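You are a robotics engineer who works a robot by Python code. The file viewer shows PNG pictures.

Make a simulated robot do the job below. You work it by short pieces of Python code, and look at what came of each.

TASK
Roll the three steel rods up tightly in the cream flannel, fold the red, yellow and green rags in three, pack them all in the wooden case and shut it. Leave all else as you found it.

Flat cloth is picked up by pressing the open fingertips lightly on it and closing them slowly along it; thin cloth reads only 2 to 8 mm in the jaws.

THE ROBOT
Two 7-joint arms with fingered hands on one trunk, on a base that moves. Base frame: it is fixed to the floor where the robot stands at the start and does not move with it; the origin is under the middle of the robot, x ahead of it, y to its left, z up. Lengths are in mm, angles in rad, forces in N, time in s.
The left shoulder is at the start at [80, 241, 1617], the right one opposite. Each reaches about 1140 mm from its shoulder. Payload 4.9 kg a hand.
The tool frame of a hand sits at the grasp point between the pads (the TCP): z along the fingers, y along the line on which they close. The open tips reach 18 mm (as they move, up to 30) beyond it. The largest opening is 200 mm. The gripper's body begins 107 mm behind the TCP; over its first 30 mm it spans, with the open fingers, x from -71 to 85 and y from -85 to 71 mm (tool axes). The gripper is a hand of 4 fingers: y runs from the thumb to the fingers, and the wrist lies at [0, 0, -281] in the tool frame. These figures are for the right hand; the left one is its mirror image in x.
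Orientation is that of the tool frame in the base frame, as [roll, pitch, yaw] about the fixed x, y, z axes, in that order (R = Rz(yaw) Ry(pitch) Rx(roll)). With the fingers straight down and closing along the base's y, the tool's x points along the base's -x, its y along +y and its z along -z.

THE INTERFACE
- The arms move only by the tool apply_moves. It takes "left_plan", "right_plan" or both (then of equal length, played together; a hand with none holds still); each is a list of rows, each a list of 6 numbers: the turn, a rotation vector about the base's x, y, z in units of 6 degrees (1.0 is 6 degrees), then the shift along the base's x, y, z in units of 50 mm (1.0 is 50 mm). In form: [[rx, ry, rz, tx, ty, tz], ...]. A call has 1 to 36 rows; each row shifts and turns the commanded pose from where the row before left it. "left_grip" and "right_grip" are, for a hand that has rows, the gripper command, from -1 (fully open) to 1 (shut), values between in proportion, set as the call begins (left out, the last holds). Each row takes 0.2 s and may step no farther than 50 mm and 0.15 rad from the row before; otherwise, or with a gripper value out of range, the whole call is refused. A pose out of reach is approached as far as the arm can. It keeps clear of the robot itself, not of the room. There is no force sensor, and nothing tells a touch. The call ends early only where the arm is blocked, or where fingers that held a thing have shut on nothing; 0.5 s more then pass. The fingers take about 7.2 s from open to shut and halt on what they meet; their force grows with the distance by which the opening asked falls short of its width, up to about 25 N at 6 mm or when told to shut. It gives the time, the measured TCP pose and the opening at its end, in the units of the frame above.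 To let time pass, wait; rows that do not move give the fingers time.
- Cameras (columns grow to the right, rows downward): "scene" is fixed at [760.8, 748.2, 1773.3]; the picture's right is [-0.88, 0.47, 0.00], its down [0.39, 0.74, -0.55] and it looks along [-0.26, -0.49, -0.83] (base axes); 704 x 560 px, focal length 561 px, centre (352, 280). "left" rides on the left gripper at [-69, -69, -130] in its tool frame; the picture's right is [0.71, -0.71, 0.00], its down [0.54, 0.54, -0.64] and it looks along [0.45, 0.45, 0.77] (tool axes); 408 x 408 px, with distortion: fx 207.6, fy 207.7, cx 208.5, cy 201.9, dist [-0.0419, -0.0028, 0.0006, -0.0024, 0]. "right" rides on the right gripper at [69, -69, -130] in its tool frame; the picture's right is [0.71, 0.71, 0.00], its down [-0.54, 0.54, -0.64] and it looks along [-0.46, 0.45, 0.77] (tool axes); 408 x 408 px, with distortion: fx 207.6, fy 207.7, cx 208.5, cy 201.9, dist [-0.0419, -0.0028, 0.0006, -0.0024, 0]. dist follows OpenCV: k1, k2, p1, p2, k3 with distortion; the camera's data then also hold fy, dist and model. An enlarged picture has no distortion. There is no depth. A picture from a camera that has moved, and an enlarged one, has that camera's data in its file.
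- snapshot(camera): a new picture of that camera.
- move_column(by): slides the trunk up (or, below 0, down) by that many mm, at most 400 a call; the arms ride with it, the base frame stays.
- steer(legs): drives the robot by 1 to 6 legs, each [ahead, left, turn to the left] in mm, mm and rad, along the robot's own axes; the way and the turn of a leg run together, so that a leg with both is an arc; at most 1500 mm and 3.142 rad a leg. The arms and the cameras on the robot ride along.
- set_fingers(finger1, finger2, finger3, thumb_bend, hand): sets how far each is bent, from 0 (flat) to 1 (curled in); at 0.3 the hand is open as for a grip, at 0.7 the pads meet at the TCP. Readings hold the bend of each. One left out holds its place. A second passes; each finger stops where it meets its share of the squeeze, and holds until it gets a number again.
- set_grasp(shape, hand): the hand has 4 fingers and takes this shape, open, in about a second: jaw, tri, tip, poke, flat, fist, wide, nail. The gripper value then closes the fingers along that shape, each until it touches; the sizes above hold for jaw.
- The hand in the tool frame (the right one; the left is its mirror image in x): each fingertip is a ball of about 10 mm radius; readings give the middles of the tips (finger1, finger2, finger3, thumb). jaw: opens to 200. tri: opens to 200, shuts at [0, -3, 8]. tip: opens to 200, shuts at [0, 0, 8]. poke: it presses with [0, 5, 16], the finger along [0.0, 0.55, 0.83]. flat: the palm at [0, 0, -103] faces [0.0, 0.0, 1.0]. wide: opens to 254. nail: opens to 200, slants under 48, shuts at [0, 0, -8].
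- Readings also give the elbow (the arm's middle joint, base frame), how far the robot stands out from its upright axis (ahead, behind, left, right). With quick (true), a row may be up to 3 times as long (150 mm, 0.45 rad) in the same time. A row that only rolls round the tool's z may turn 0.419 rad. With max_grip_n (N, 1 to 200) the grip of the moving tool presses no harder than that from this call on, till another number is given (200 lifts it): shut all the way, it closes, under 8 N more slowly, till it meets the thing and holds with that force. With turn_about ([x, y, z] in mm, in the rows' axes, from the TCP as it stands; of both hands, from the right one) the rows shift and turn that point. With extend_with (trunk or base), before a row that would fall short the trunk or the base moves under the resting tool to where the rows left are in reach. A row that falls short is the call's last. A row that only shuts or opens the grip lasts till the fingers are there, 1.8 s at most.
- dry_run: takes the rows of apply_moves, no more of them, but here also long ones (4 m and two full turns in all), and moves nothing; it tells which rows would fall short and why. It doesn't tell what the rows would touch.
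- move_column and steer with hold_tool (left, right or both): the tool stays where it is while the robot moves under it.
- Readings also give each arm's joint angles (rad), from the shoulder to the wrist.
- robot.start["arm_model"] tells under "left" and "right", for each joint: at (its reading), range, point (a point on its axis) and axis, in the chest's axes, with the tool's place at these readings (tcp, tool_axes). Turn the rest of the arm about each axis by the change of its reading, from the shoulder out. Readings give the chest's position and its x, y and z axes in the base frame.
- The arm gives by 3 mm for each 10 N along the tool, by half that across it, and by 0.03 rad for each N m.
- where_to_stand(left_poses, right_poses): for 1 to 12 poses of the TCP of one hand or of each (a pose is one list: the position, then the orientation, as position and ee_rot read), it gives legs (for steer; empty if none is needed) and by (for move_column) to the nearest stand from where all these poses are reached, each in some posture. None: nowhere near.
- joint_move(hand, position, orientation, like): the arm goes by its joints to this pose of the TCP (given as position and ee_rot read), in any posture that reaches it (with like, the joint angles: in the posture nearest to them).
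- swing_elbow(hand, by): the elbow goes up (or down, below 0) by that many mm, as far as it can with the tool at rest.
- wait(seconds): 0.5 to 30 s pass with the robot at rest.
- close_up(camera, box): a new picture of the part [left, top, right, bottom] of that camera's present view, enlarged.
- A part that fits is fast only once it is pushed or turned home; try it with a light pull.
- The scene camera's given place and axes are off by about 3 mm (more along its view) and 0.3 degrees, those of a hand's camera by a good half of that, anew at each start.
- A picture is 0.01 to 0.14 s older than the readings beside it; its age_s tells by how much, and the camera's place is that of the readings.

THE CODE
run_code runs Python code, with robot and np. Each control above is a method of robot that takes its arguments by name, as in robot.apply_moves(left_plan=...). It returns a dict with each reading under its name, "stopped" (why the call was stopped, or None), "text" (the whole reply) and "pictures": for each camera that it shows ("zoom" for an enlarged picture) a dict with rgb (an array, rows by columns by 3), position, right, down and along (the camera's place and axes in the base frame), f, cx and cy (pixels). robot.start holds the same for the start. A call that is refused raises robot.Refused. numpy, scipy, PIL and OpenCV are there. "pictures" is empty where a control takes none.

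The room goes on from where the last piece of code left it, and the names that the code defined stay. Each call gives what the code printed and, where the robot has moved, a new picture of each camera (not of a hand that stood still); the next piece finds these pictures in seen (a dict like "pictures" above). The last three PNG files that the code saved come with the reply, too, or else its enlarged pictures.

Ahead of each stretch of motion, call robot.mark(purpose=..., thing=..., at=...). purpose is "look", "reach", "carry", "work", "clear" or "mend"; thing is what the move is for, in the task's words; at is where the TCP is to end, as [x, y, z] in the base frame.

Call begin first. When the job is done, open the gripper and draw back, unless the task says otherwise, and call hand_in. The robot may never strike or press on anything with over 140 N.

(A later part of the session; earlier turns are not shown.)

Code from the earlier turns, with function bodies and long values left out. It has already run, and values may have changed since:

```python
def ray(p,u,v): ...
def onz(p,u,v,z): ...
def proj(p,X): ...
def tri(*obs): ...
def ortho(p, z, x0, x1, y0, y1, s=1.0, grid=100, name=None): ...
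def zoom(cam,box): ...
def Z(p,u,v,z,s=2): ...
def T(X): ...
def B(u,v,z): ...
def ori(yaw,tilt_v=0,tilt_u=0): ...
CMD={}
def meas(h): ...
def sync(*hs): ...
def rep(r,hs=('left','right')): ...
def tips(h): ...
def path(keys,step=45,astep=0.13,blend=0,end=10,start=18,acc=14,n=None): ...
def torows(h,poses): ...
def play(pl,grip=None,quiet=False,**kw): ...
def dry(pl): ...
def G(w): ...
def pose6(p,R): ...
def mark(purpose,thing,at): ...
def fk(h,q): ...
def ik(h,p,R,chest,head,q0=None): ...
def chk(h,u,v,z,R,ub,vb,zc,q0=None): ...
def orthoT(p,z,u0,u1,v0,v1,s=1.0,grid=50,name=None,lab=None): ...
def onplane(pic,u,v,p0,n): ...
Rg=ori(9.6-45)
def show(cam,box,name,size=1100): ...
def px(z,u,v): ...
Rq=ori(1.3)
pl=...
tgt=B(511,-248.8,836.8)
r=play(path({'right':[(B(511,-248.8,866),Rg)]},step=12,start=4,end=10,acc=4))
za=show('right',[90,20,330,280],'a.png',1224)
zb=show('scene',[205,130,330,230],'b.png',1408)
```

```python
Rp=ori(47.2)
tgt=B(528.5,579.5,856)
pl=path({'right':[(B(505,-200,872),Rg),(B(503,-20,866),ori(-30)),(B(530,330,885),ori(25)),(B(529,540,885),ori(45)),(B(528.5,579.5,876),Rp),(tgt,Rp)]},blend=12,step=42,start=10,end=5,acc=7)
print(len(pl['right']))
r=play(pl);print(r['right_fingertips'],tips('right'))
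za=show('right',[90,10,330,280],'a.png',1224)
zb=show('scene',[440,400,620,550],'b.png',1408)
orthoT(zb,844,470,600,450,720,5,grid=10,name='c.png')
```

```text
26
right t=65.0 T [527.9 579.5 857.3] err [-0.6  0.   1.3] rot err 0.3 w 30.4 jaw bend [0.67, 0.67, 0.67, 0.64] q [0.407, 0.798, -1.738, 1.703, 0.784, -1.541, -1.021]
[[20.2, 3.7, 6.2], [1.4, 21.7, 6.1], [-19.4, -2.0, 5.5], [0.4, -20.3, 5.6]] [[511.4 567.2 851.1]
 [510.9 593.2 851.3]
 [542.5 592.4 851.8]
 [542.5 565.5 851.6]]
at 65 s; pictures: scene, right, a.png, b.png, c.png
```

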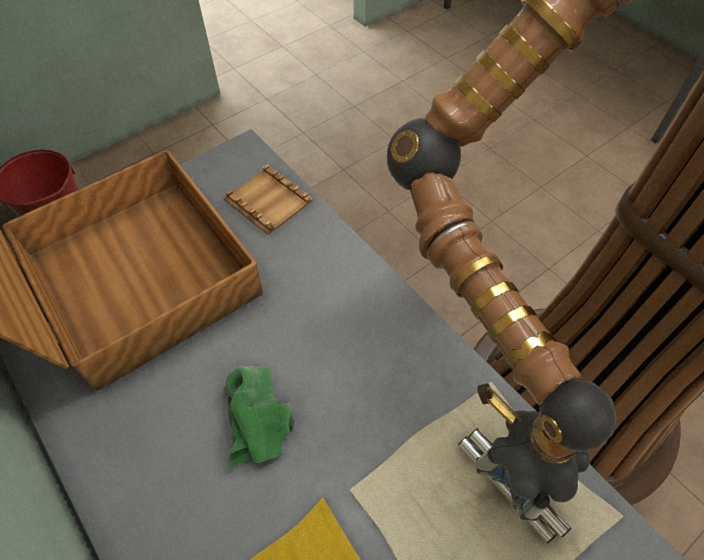

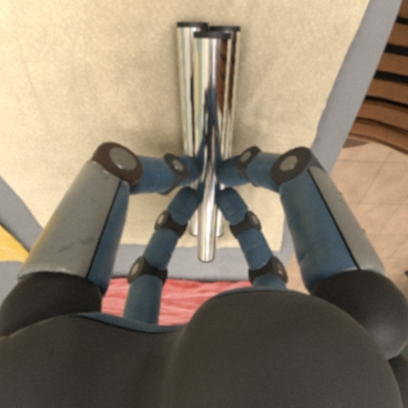

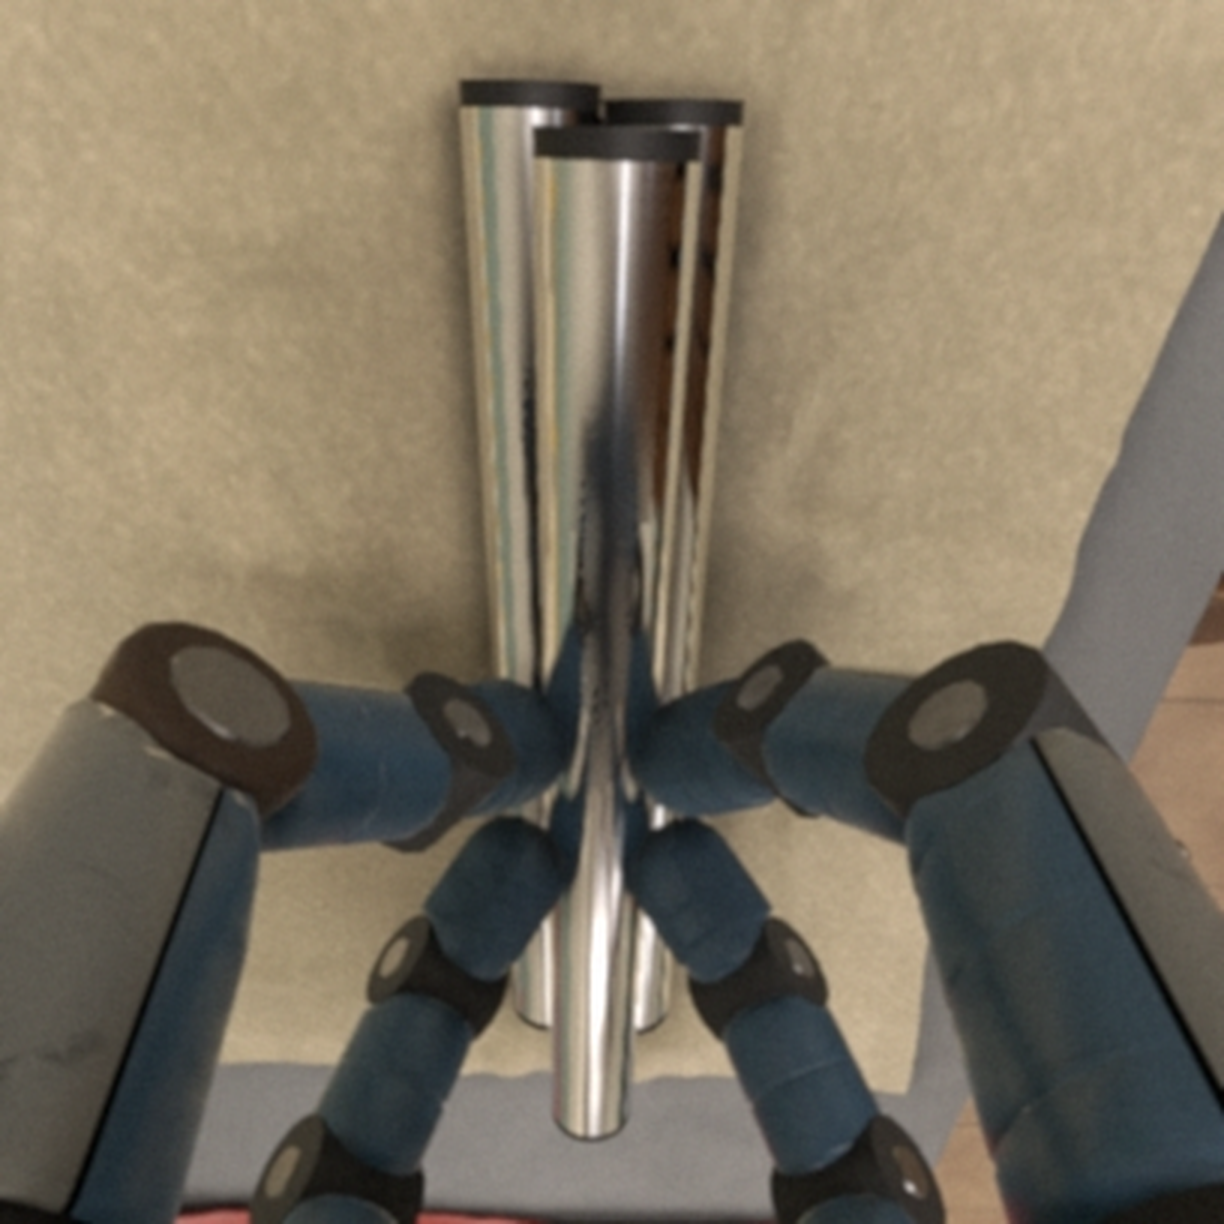

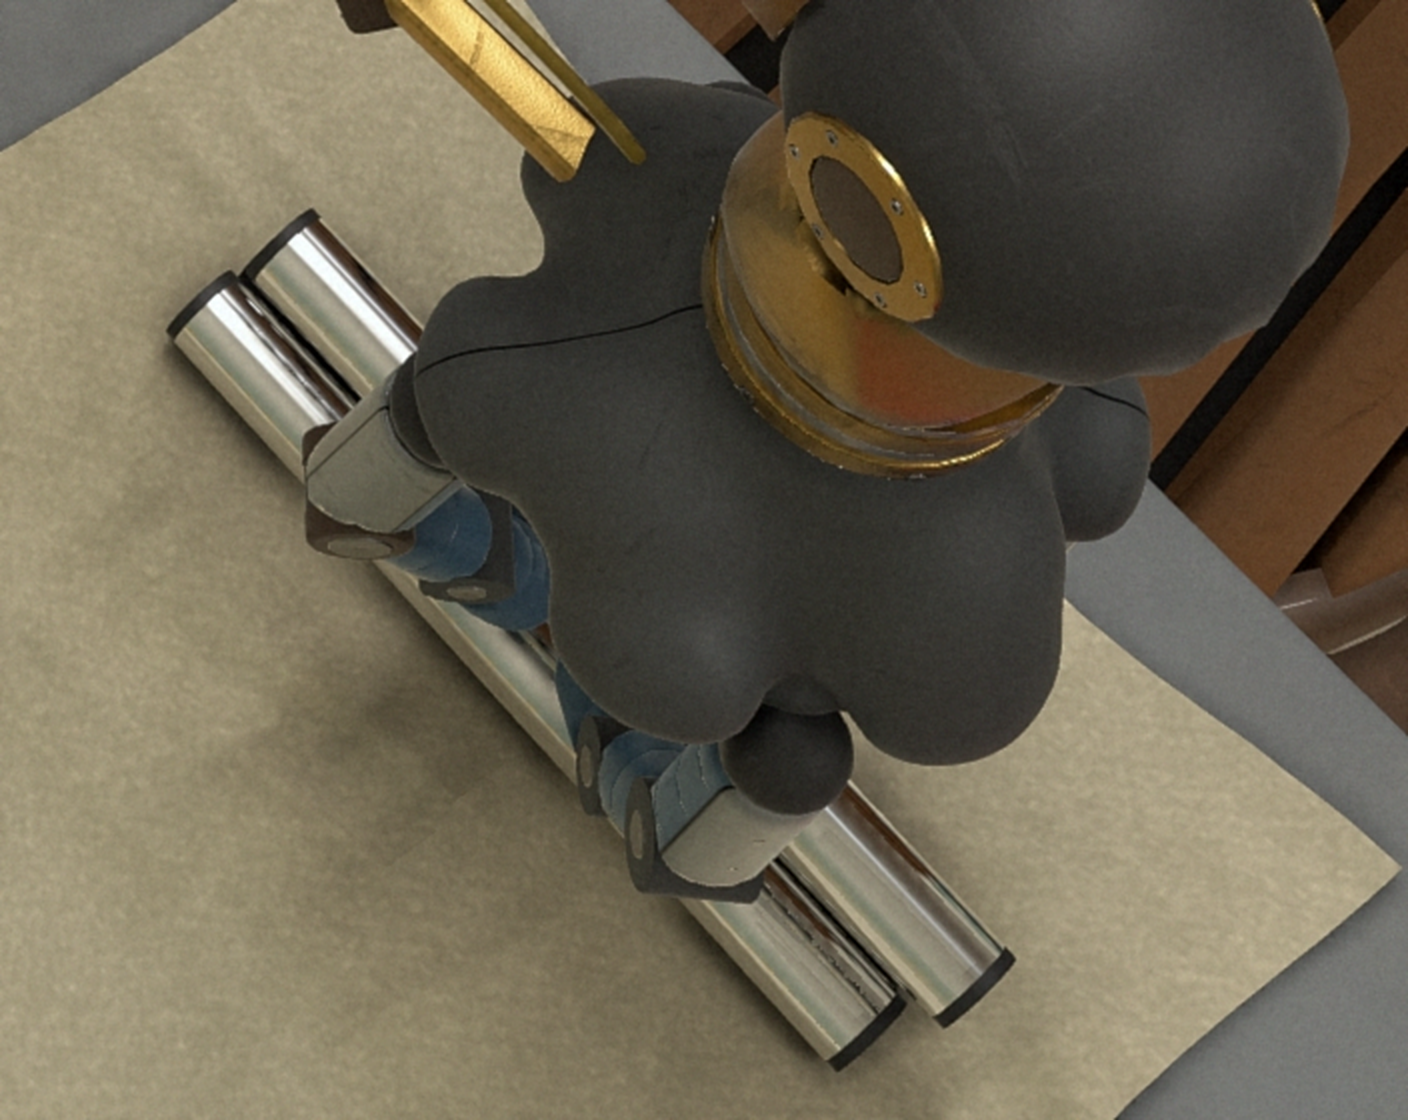

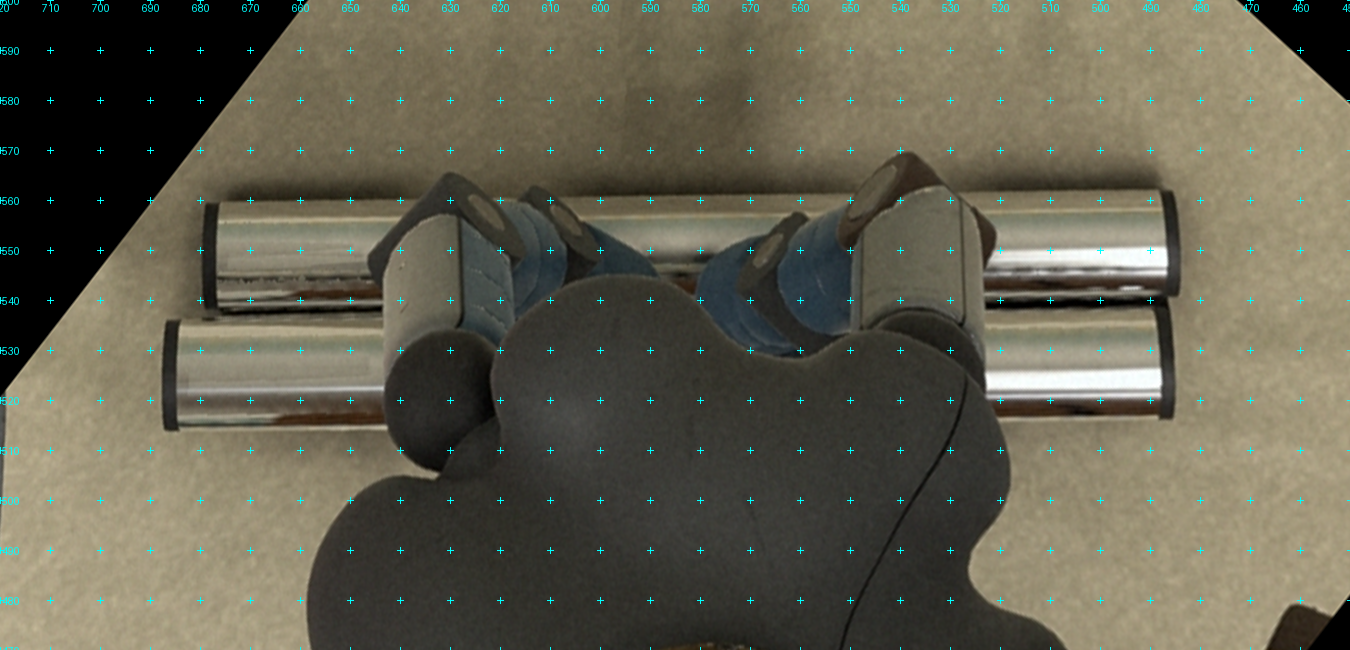

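```python
Rp=ori(47.6)
tgt=B(529.4,575.2,841)
r=play(path({'right':[(B(529.4,575.2,848),Rp),(tgt,Rp)]},step=5,start=4,end=1.5,acc=1.5));print(r['right_fingertips'],tips('right'))
za=show('right',[90,10,330,280],'a.png',1224)
zb=show('scene',[440,400,620,550],'b.png',1408)
```

```text
right t=66.3 T [528.3 575.3 842.4] err [-1.1  0.1  1.4] rot err 0.4 w 30.4 jaw bend [0.67, 0.67, 0.67, 0.64] q [0.417, 0.787, -1.752, 1.679, 0.773, -1.515, -1.037]
[[20.2, 3.7, 6.2], [1.4, 21.7, 6.1], [-19.4, -2.0, 5.5], [0.4, -20.3, 5.6]] [[511.9 563.  836.2]
 [511.4 589.  836.4]
 [542.9 588.2 836.9]
 [543.  561.2 836.7]]
at 66 s; pictures: scene, right, a.png, b.png
```

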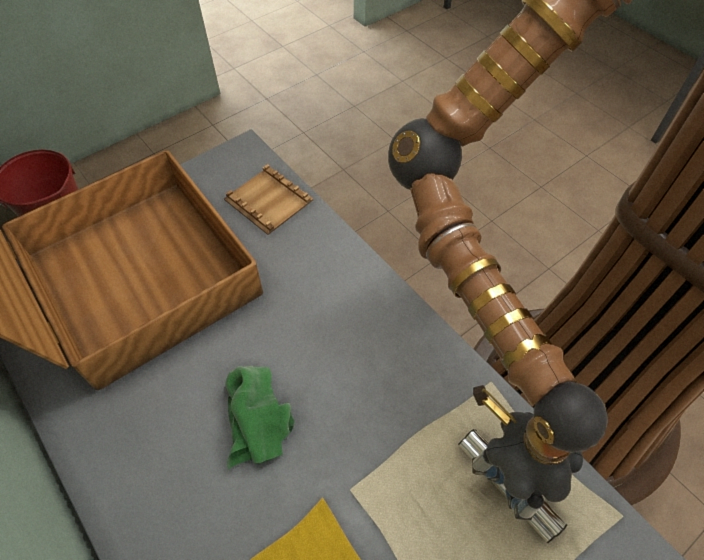

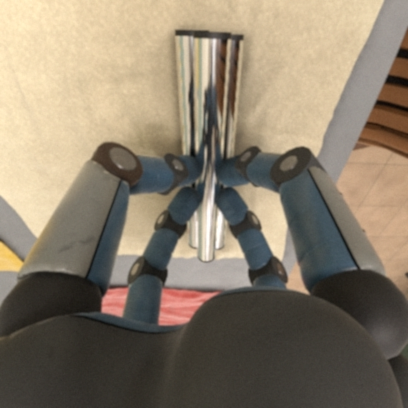

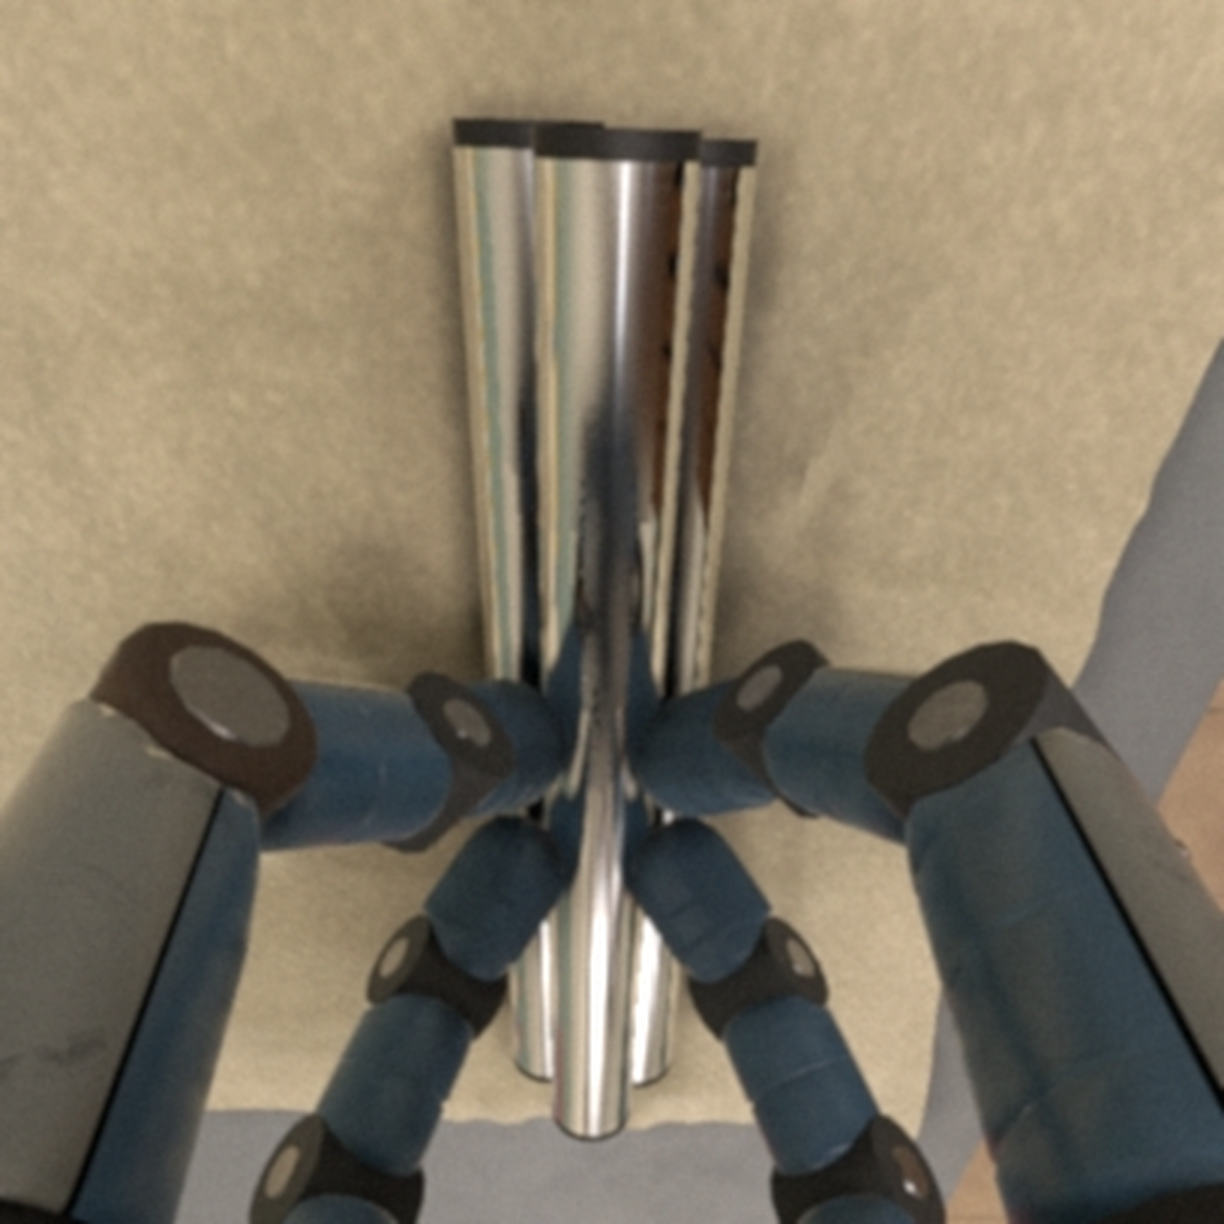

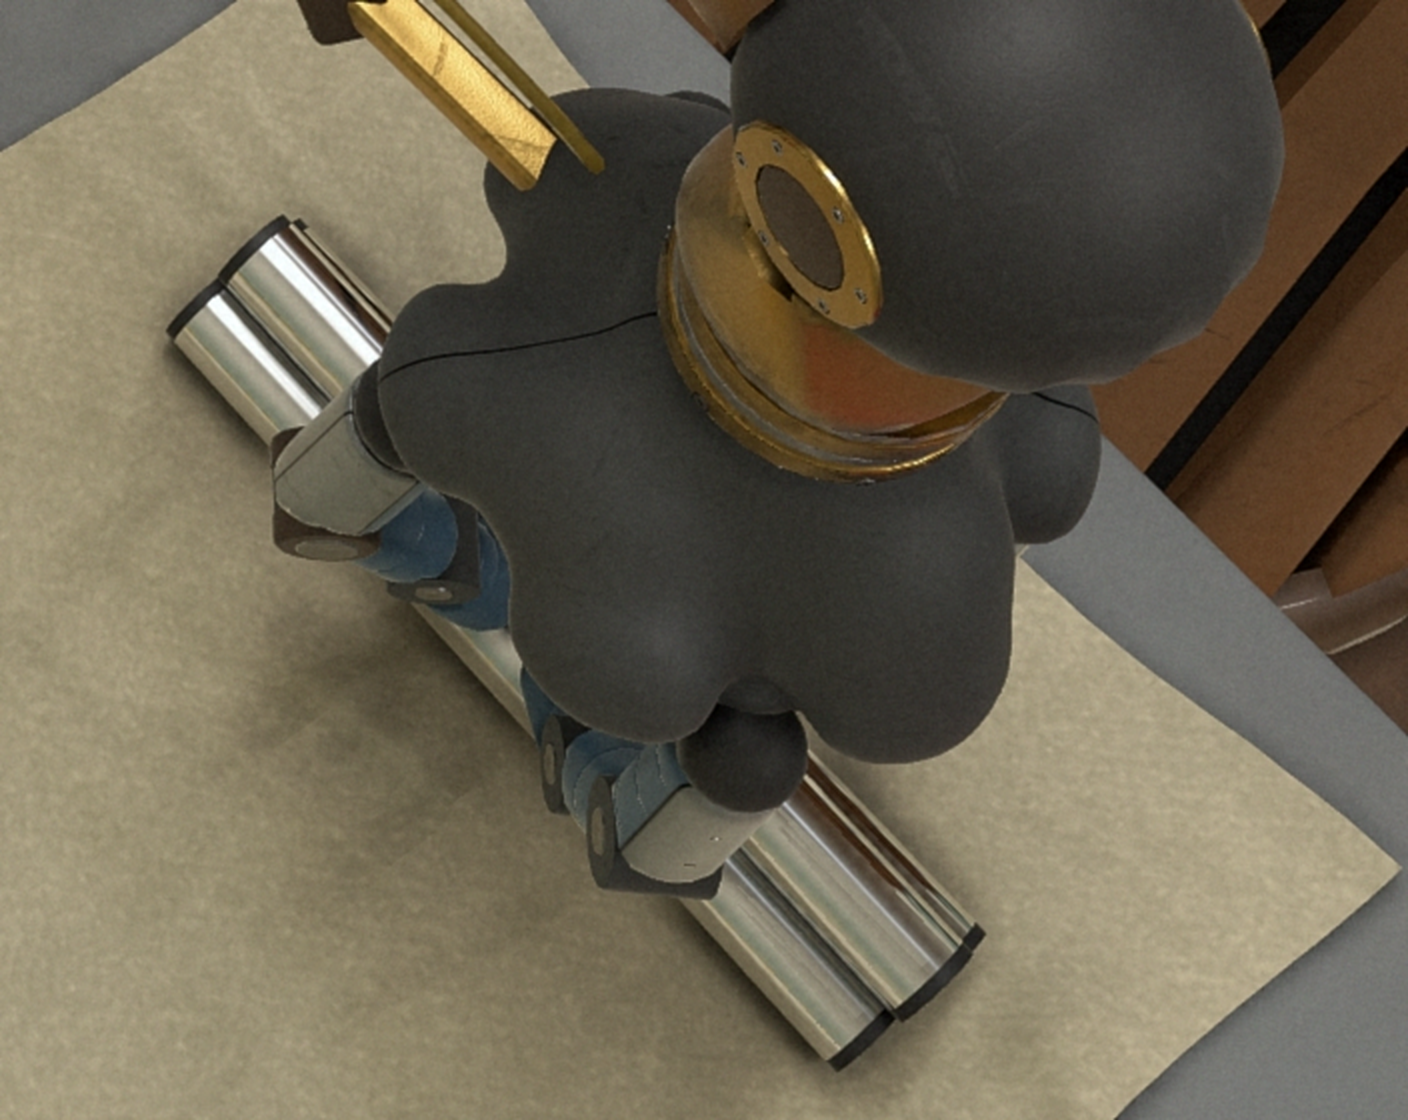

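```python
r=play(path({'right':[(B(530.1,575.2,839.3),Rp)]},step=1,start=1,end=1,acc=1));print(r['right_fingertips'])
mark('clear','steel rod',B(530,575,880))
r=play({'right':[(B(530.1,575.2,z),Rp) for z in (839.2,838.9,838.2,837.4,836.6,836.4)]},grip={'right':G(47)});print(r['right_fingertips'],tips('right'))
za=show('right',[90,10,330,280],'a.png',1224)
zb=show('scene',[440,400,620,550],'b.png',1408)
```

```text
right t=67.0 T [528.9 575.4 841. ] err [-1.2  0.2  1.7] rot err 0.4 w 30.4 jaw bend [0.67, 0.66, 0.67, 0.64] q [0.415, 0.785, -1.752, 1.676, 0.771, -1.513, -1.038]
[[20.2, 3.7, 6.2], [1.4, 21.7, 6.1], [-19.4, -2.0, 5.5], [0.4, -20.3, 5.6]]
right t=69.3 T [528.9 575.9 838.2] err [-1.2  0.7  1.8] rot err 0.4 w 47.2 jaw bend [0.61, 0.61, 0.61, 0.61] q [0.414, 0.784, -1.754, 1.669, 0.77, -1.508, -1.04]
[[32.7, 0.3, 8.0], [-0.4, 33.0, 8.1], [-33.9, 0.3, 7.3], [-0.2, -32.2, 8.3]] [[506.5 552.1 830.2]
 [504.9 598.6 830.2]
 [551.7 601.  830.9]
 [552.7 554.2 829.8]]
at 69 s; pictures: scene, right, a.png, b.png
```

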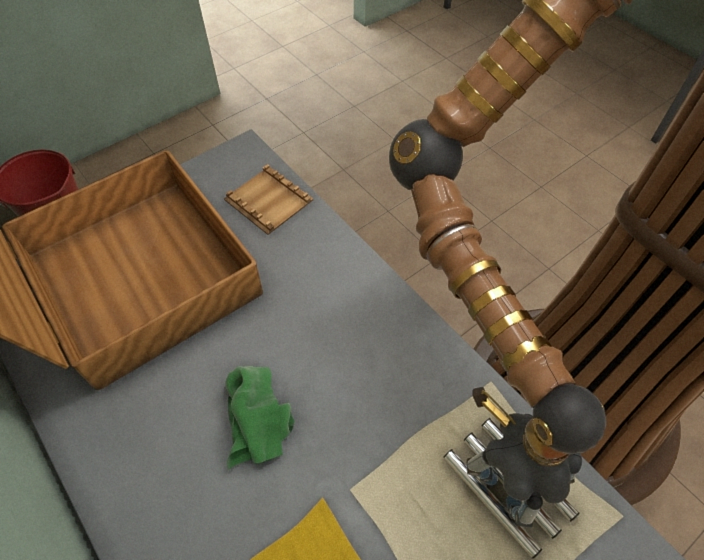

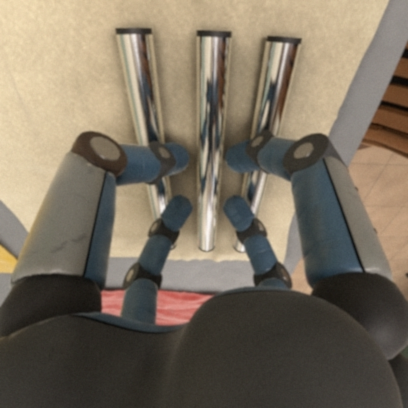

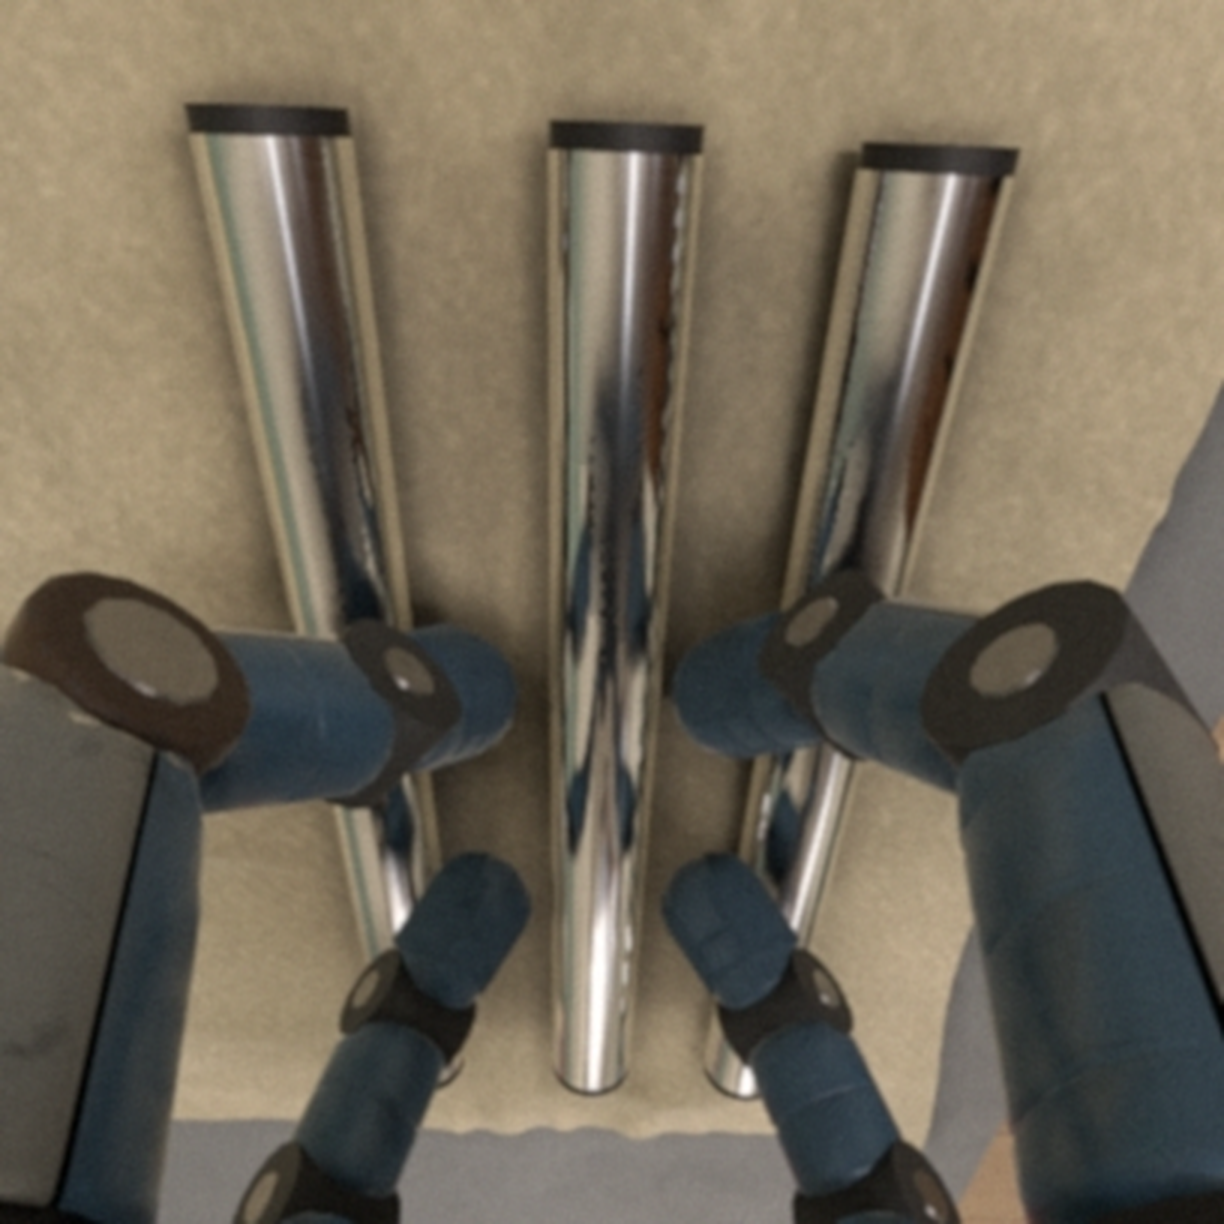

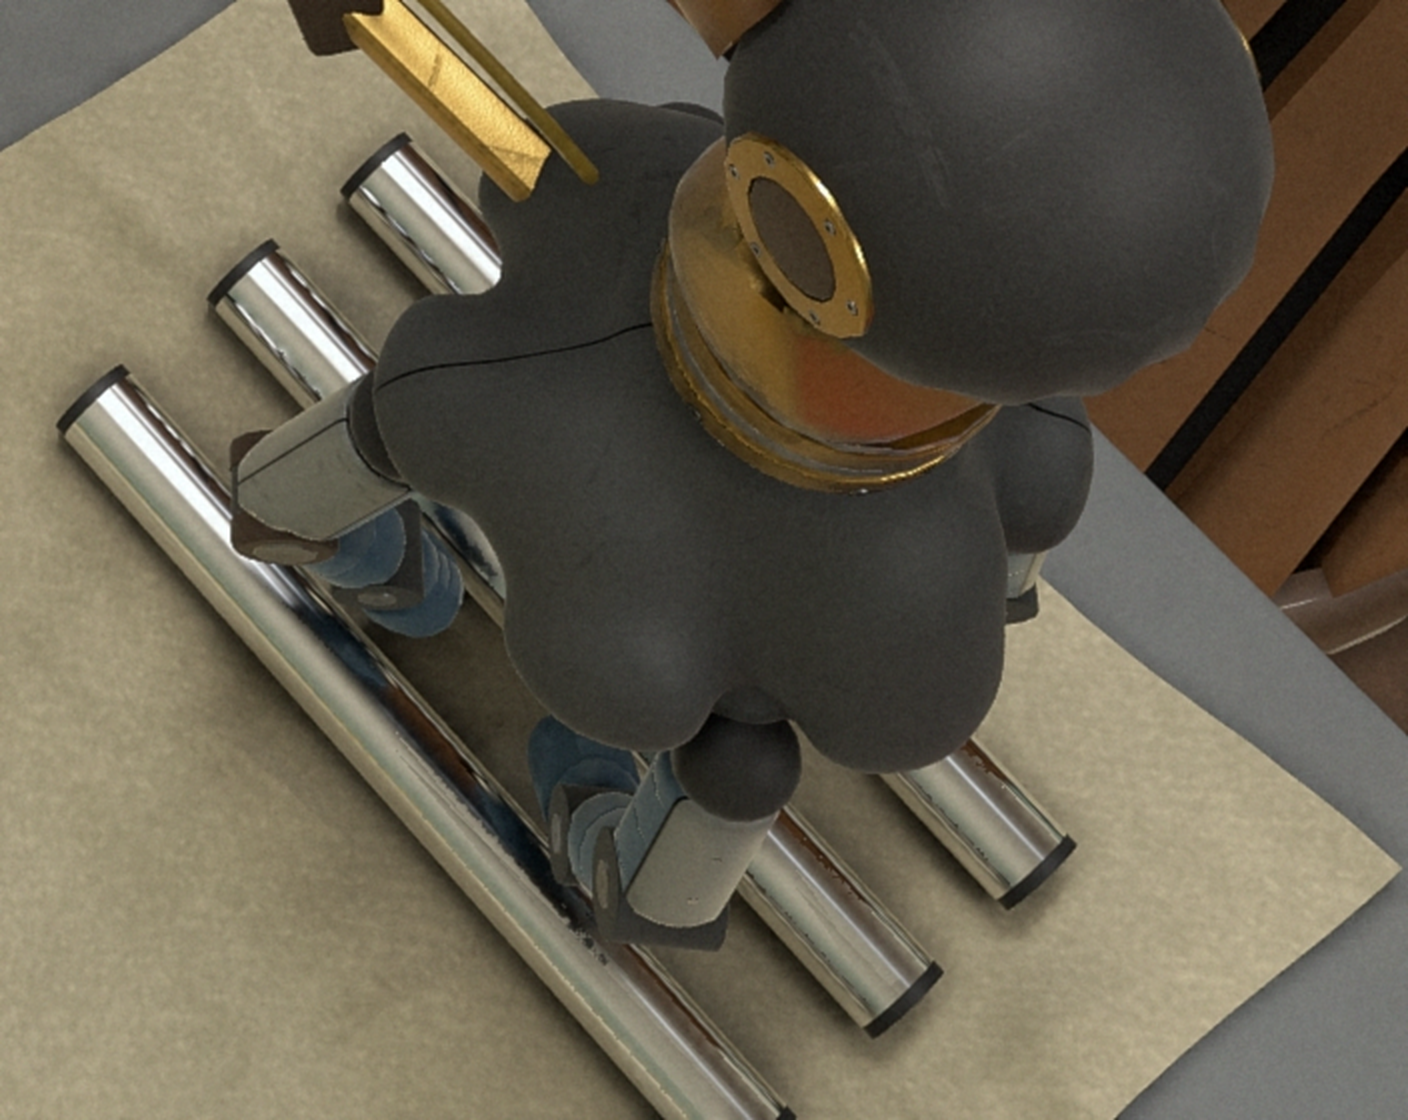

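```python
mark('reach','cream flannel',B(428,460,819))
r=play(path({'right':[(B(530,575,868),Rp),(B(470,490,890),ori(20))]},step=25,start=8,end=12,acc=8,blend=8))
r=robot.set_grasp(shape='tip',hand='right');rep(r,['right']);print(r['right_fingertips'])
r=robot.set_grasp(shape='tip',hand='left');rep(r,['left']);print(r['left_fingertips'])
zb=show('scene',[340,340,660,560],'x.png',1408)
orthoT(zb,811,380,780,400,780,3,grid=20,name='b.png')
za=show('right',[0,0,408,408],'a.png',1224)
```

```text
right t=71.4 T [469.  490.6 892.1] err [-1.   0.6  2.1] rot err 0.2 w 47.2 jaw bend [0.61, 0.61, 0.61, 0.61] q [0.785, 0.703, -1.894, 2.016, 0.668, -1.71, -0.609]
right t=72.3 T [469.1 490.8 892. ] err [-0.9  0.8  2. ] rot err 0.2 w 192.4 tip bend [0.12, 0.3, 0.11, 0.31] q [0.784, 0.703, -1.892, 2.014, 0.67, -1.712, -0.611]
[[136.0, 0.1, -4.8], [0.6, 107.2, 8.3], [-136.1, 0.0, -5.1], [-0.5, -108.5, 9.5]]
left t=73.3 T [ 450.9  917.6 1023. ] err [-0.   1.  -0.7] rot err 0.1 w 199.9 tip bend [0.0, 0.3, 0.0, 0.3] q [-1.354, -0.815, 1.367, 2.314, 0.867, -1.934, 2.044]
[[-144.4, -0.3, -12.4], [-1.1, 110.0, 7.8], [144.6, 1.0, -11.5], [-0.4, -109.9, 7.8]]
at 73 s; pictures: scene, right, x.png, b.png, a.png
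```

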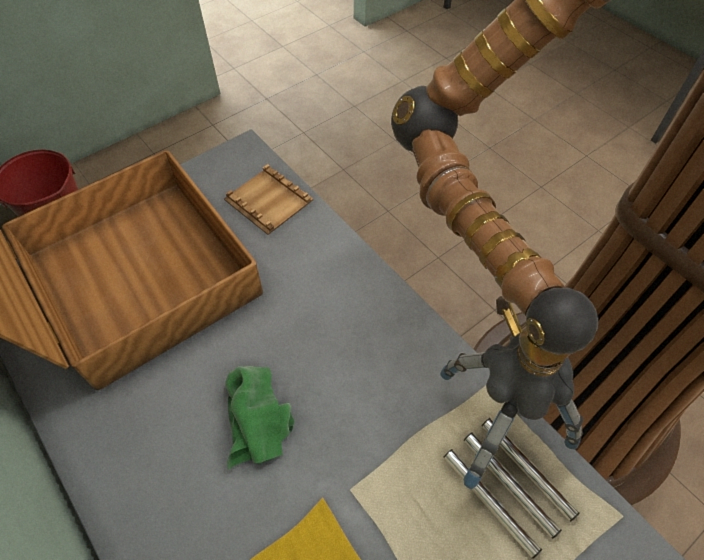

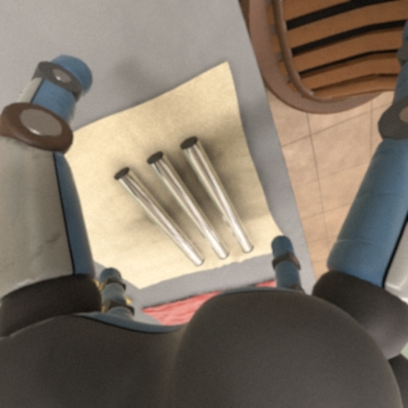

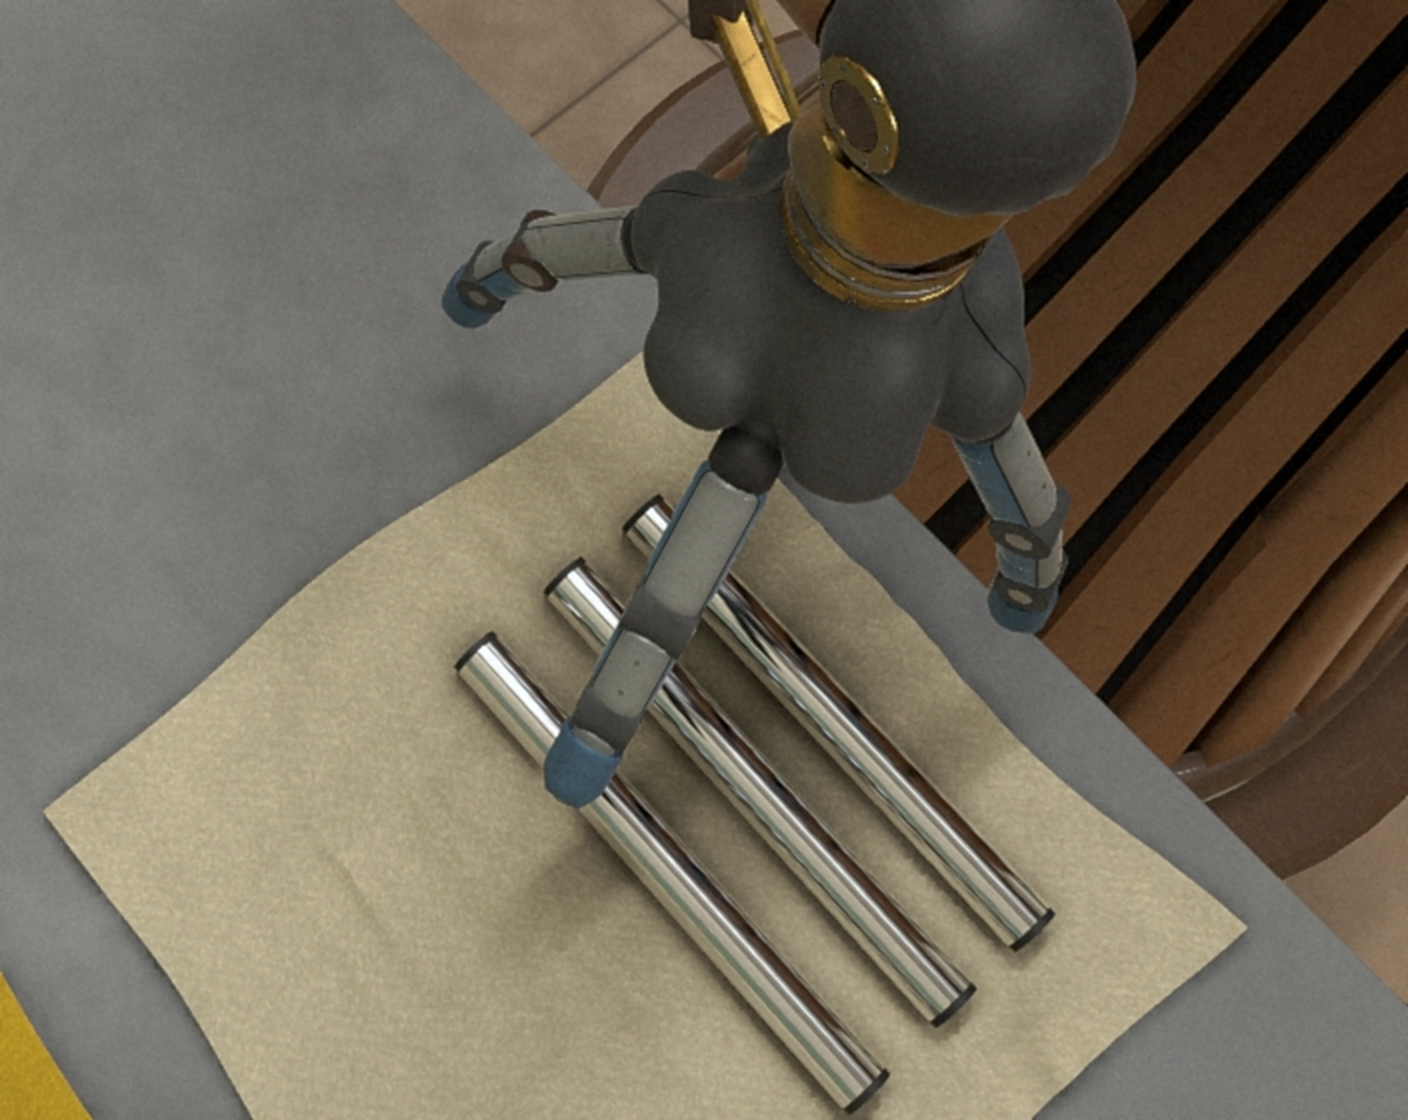

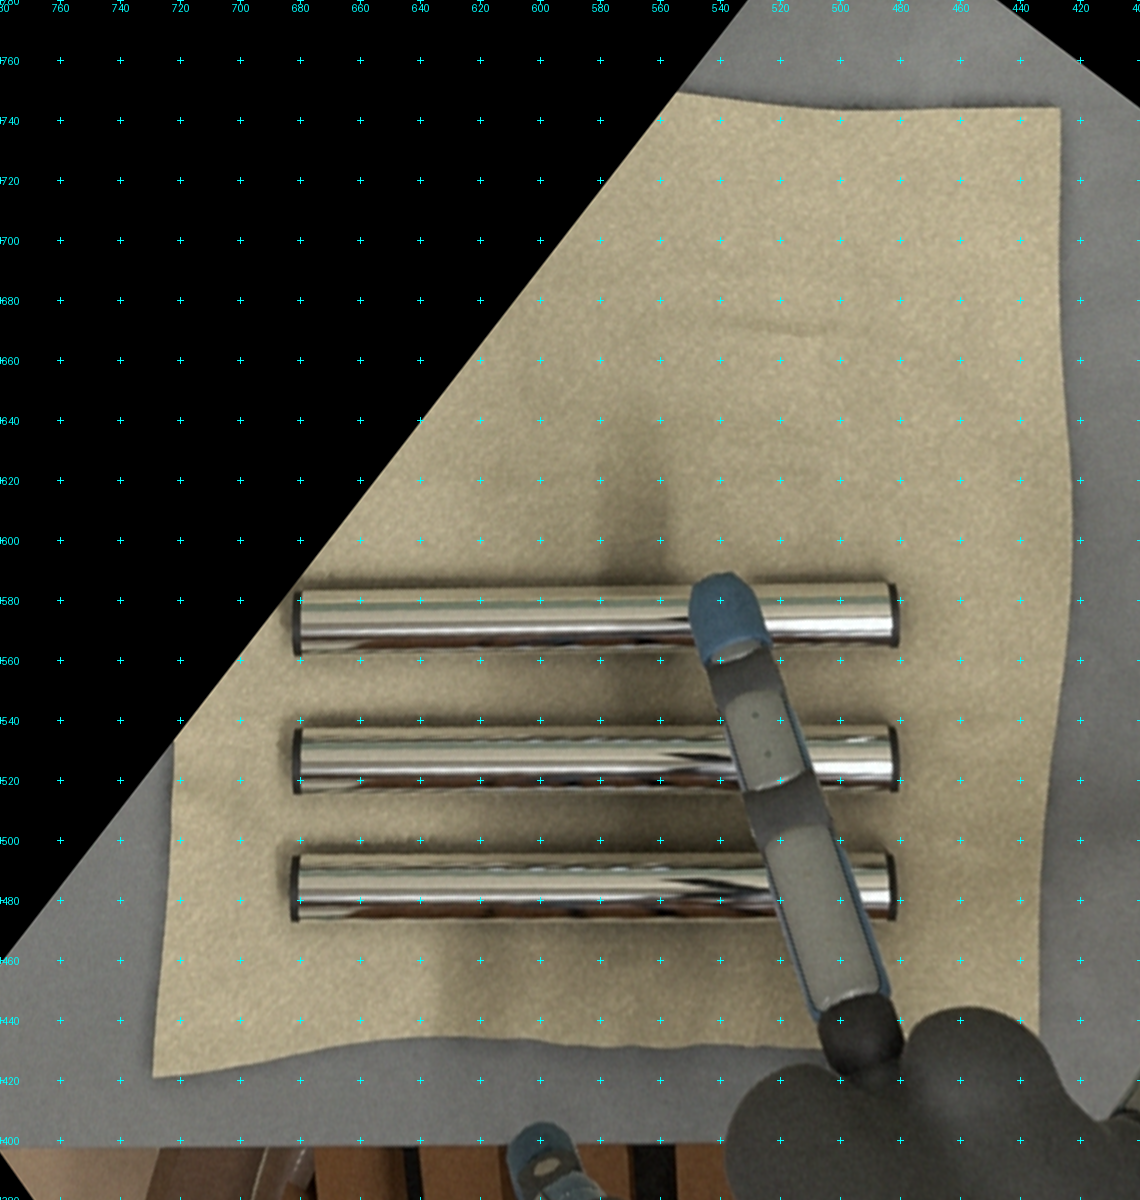

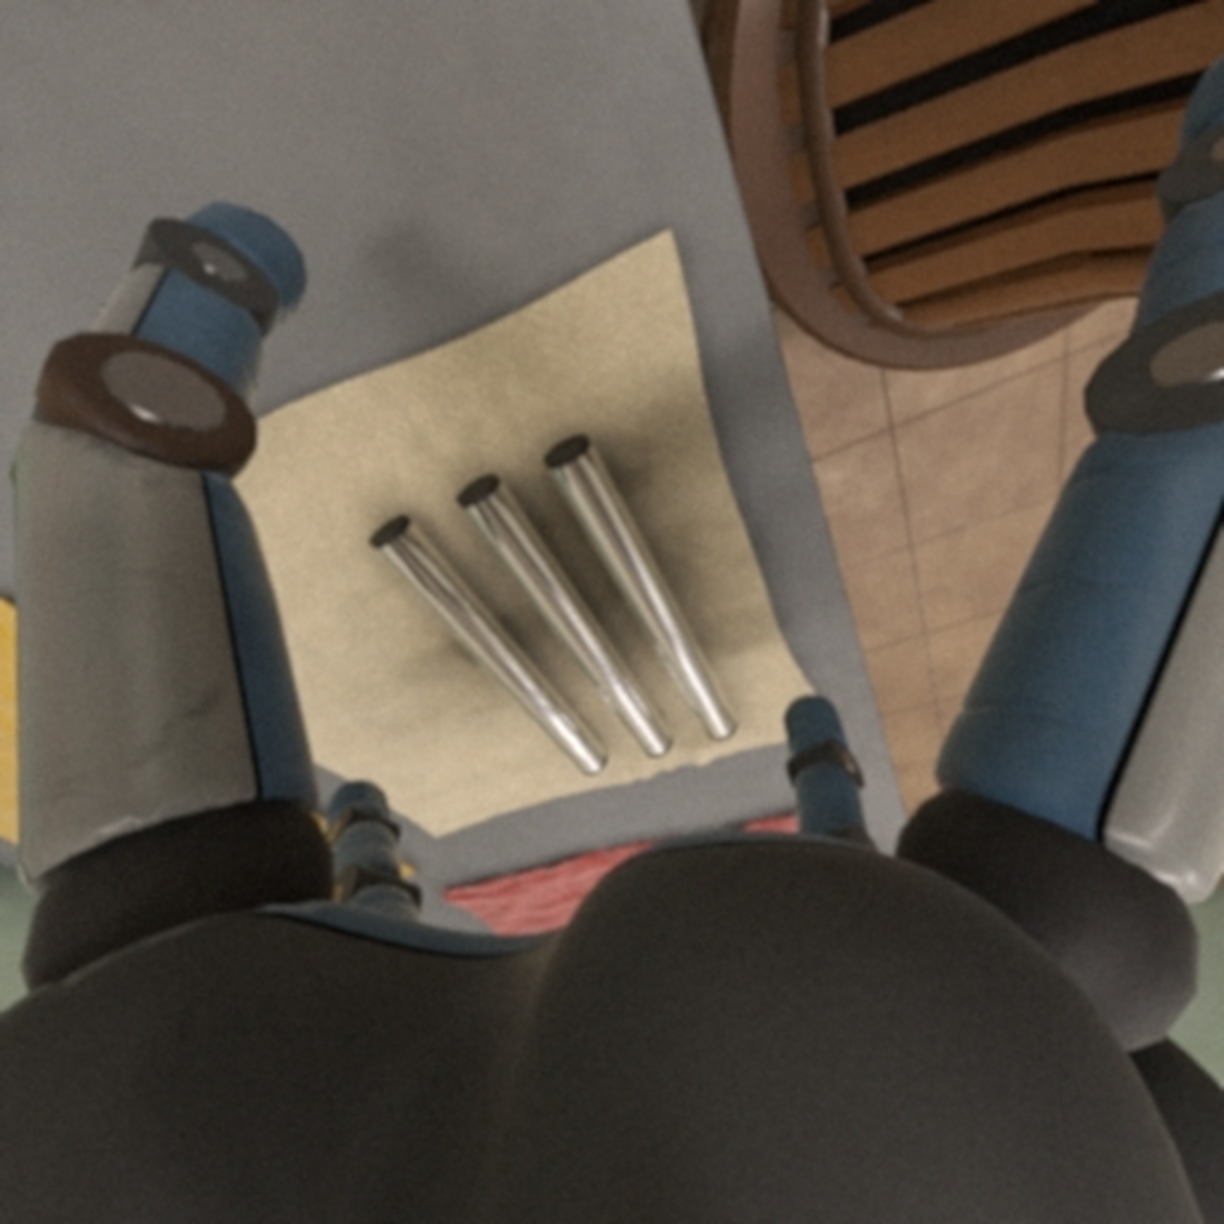

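```python
sync_off={}
RR=ori(-8);RL=ori(8)
aR=B(436,468,838);aL=B(434.5,693,838)
pl=path({'right':[(B(440,462,868),RR),(aR,RR)],'left':[(B(436,720,905),RL),(aL,RL)]},blend=15,step=14,start=6,end=5,acc=3,n=29)
dry(pl)
mark('reach','cream flannel',B(435,468,819))
r=play(pl,grip={'right':G(36),'left':G(36)},max_grip_n=15)
print(r['right_fingertips'],tips('right'));print(r['left_fingertips'],tips('left'))
za=show('right',[100,70,320,290],'a.png',1000)
zc=show('left',[100,70,320,290],'b.png',1000)
```

```text
every row is in reach
left fingertips at the last pose, as now bent (base frame): [[444.0, 801.0, 850.0], [273.0, 861.0, 829.0], [170.0, 712.0, 849.0], [341.0, 652.0, 830.0]]
right fingertips at the last pose, as now bent (base frame): [[202.0, 532.0, 852.0], [344.0, 645.0, 830.0], [494.0, 541.0, 852.0], [351.0, 427.0, 831.0]]
right t=80.1 T [435.  468.3 838.9] err [-1.   0.3  0.9] rot err 0.2 w 36.4 tip bend [0.0, 0.63, 0.0, 0.63] q [1.011, 0.586, -2.072, 1.998, 0.51, -1.676, -0.232]
left t=80.1 T [432.9 693.  837.1] err [-1.6 -0.  -0.9] rot err 0.1 w 36.1 tip bend [0.0, 0.63, 0.0, 0.63] q [-1.52, -0.6, 0.859, 2.107, 0.443, -1.674, 2.519]
[[146.5, 0.3, -12.9], [0.0, 28.1, 8.2], [-143.8, 0.0, -12.2], [-0.3, -27.6, 8.2]] [[290.  488.8 852.1]
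 [438.9 496.1 830.7]
 [577.4 448.4 850.8]
 [431.5 440.9 830.7]]
[[-145.4, 0.2, -12.7], [0.5, 26.9, 8.3], [146.3, 0.0, -12.7], [0.1, -28.8, 8.3]] [[576.8 713.7 849.8]
 [428.6 719.5 828.8]
 [288.  672.4 849.8]
 [436.8 664.4 828.8]]
at 80 s; pictures: scene, right, left, a.png, b.png
```

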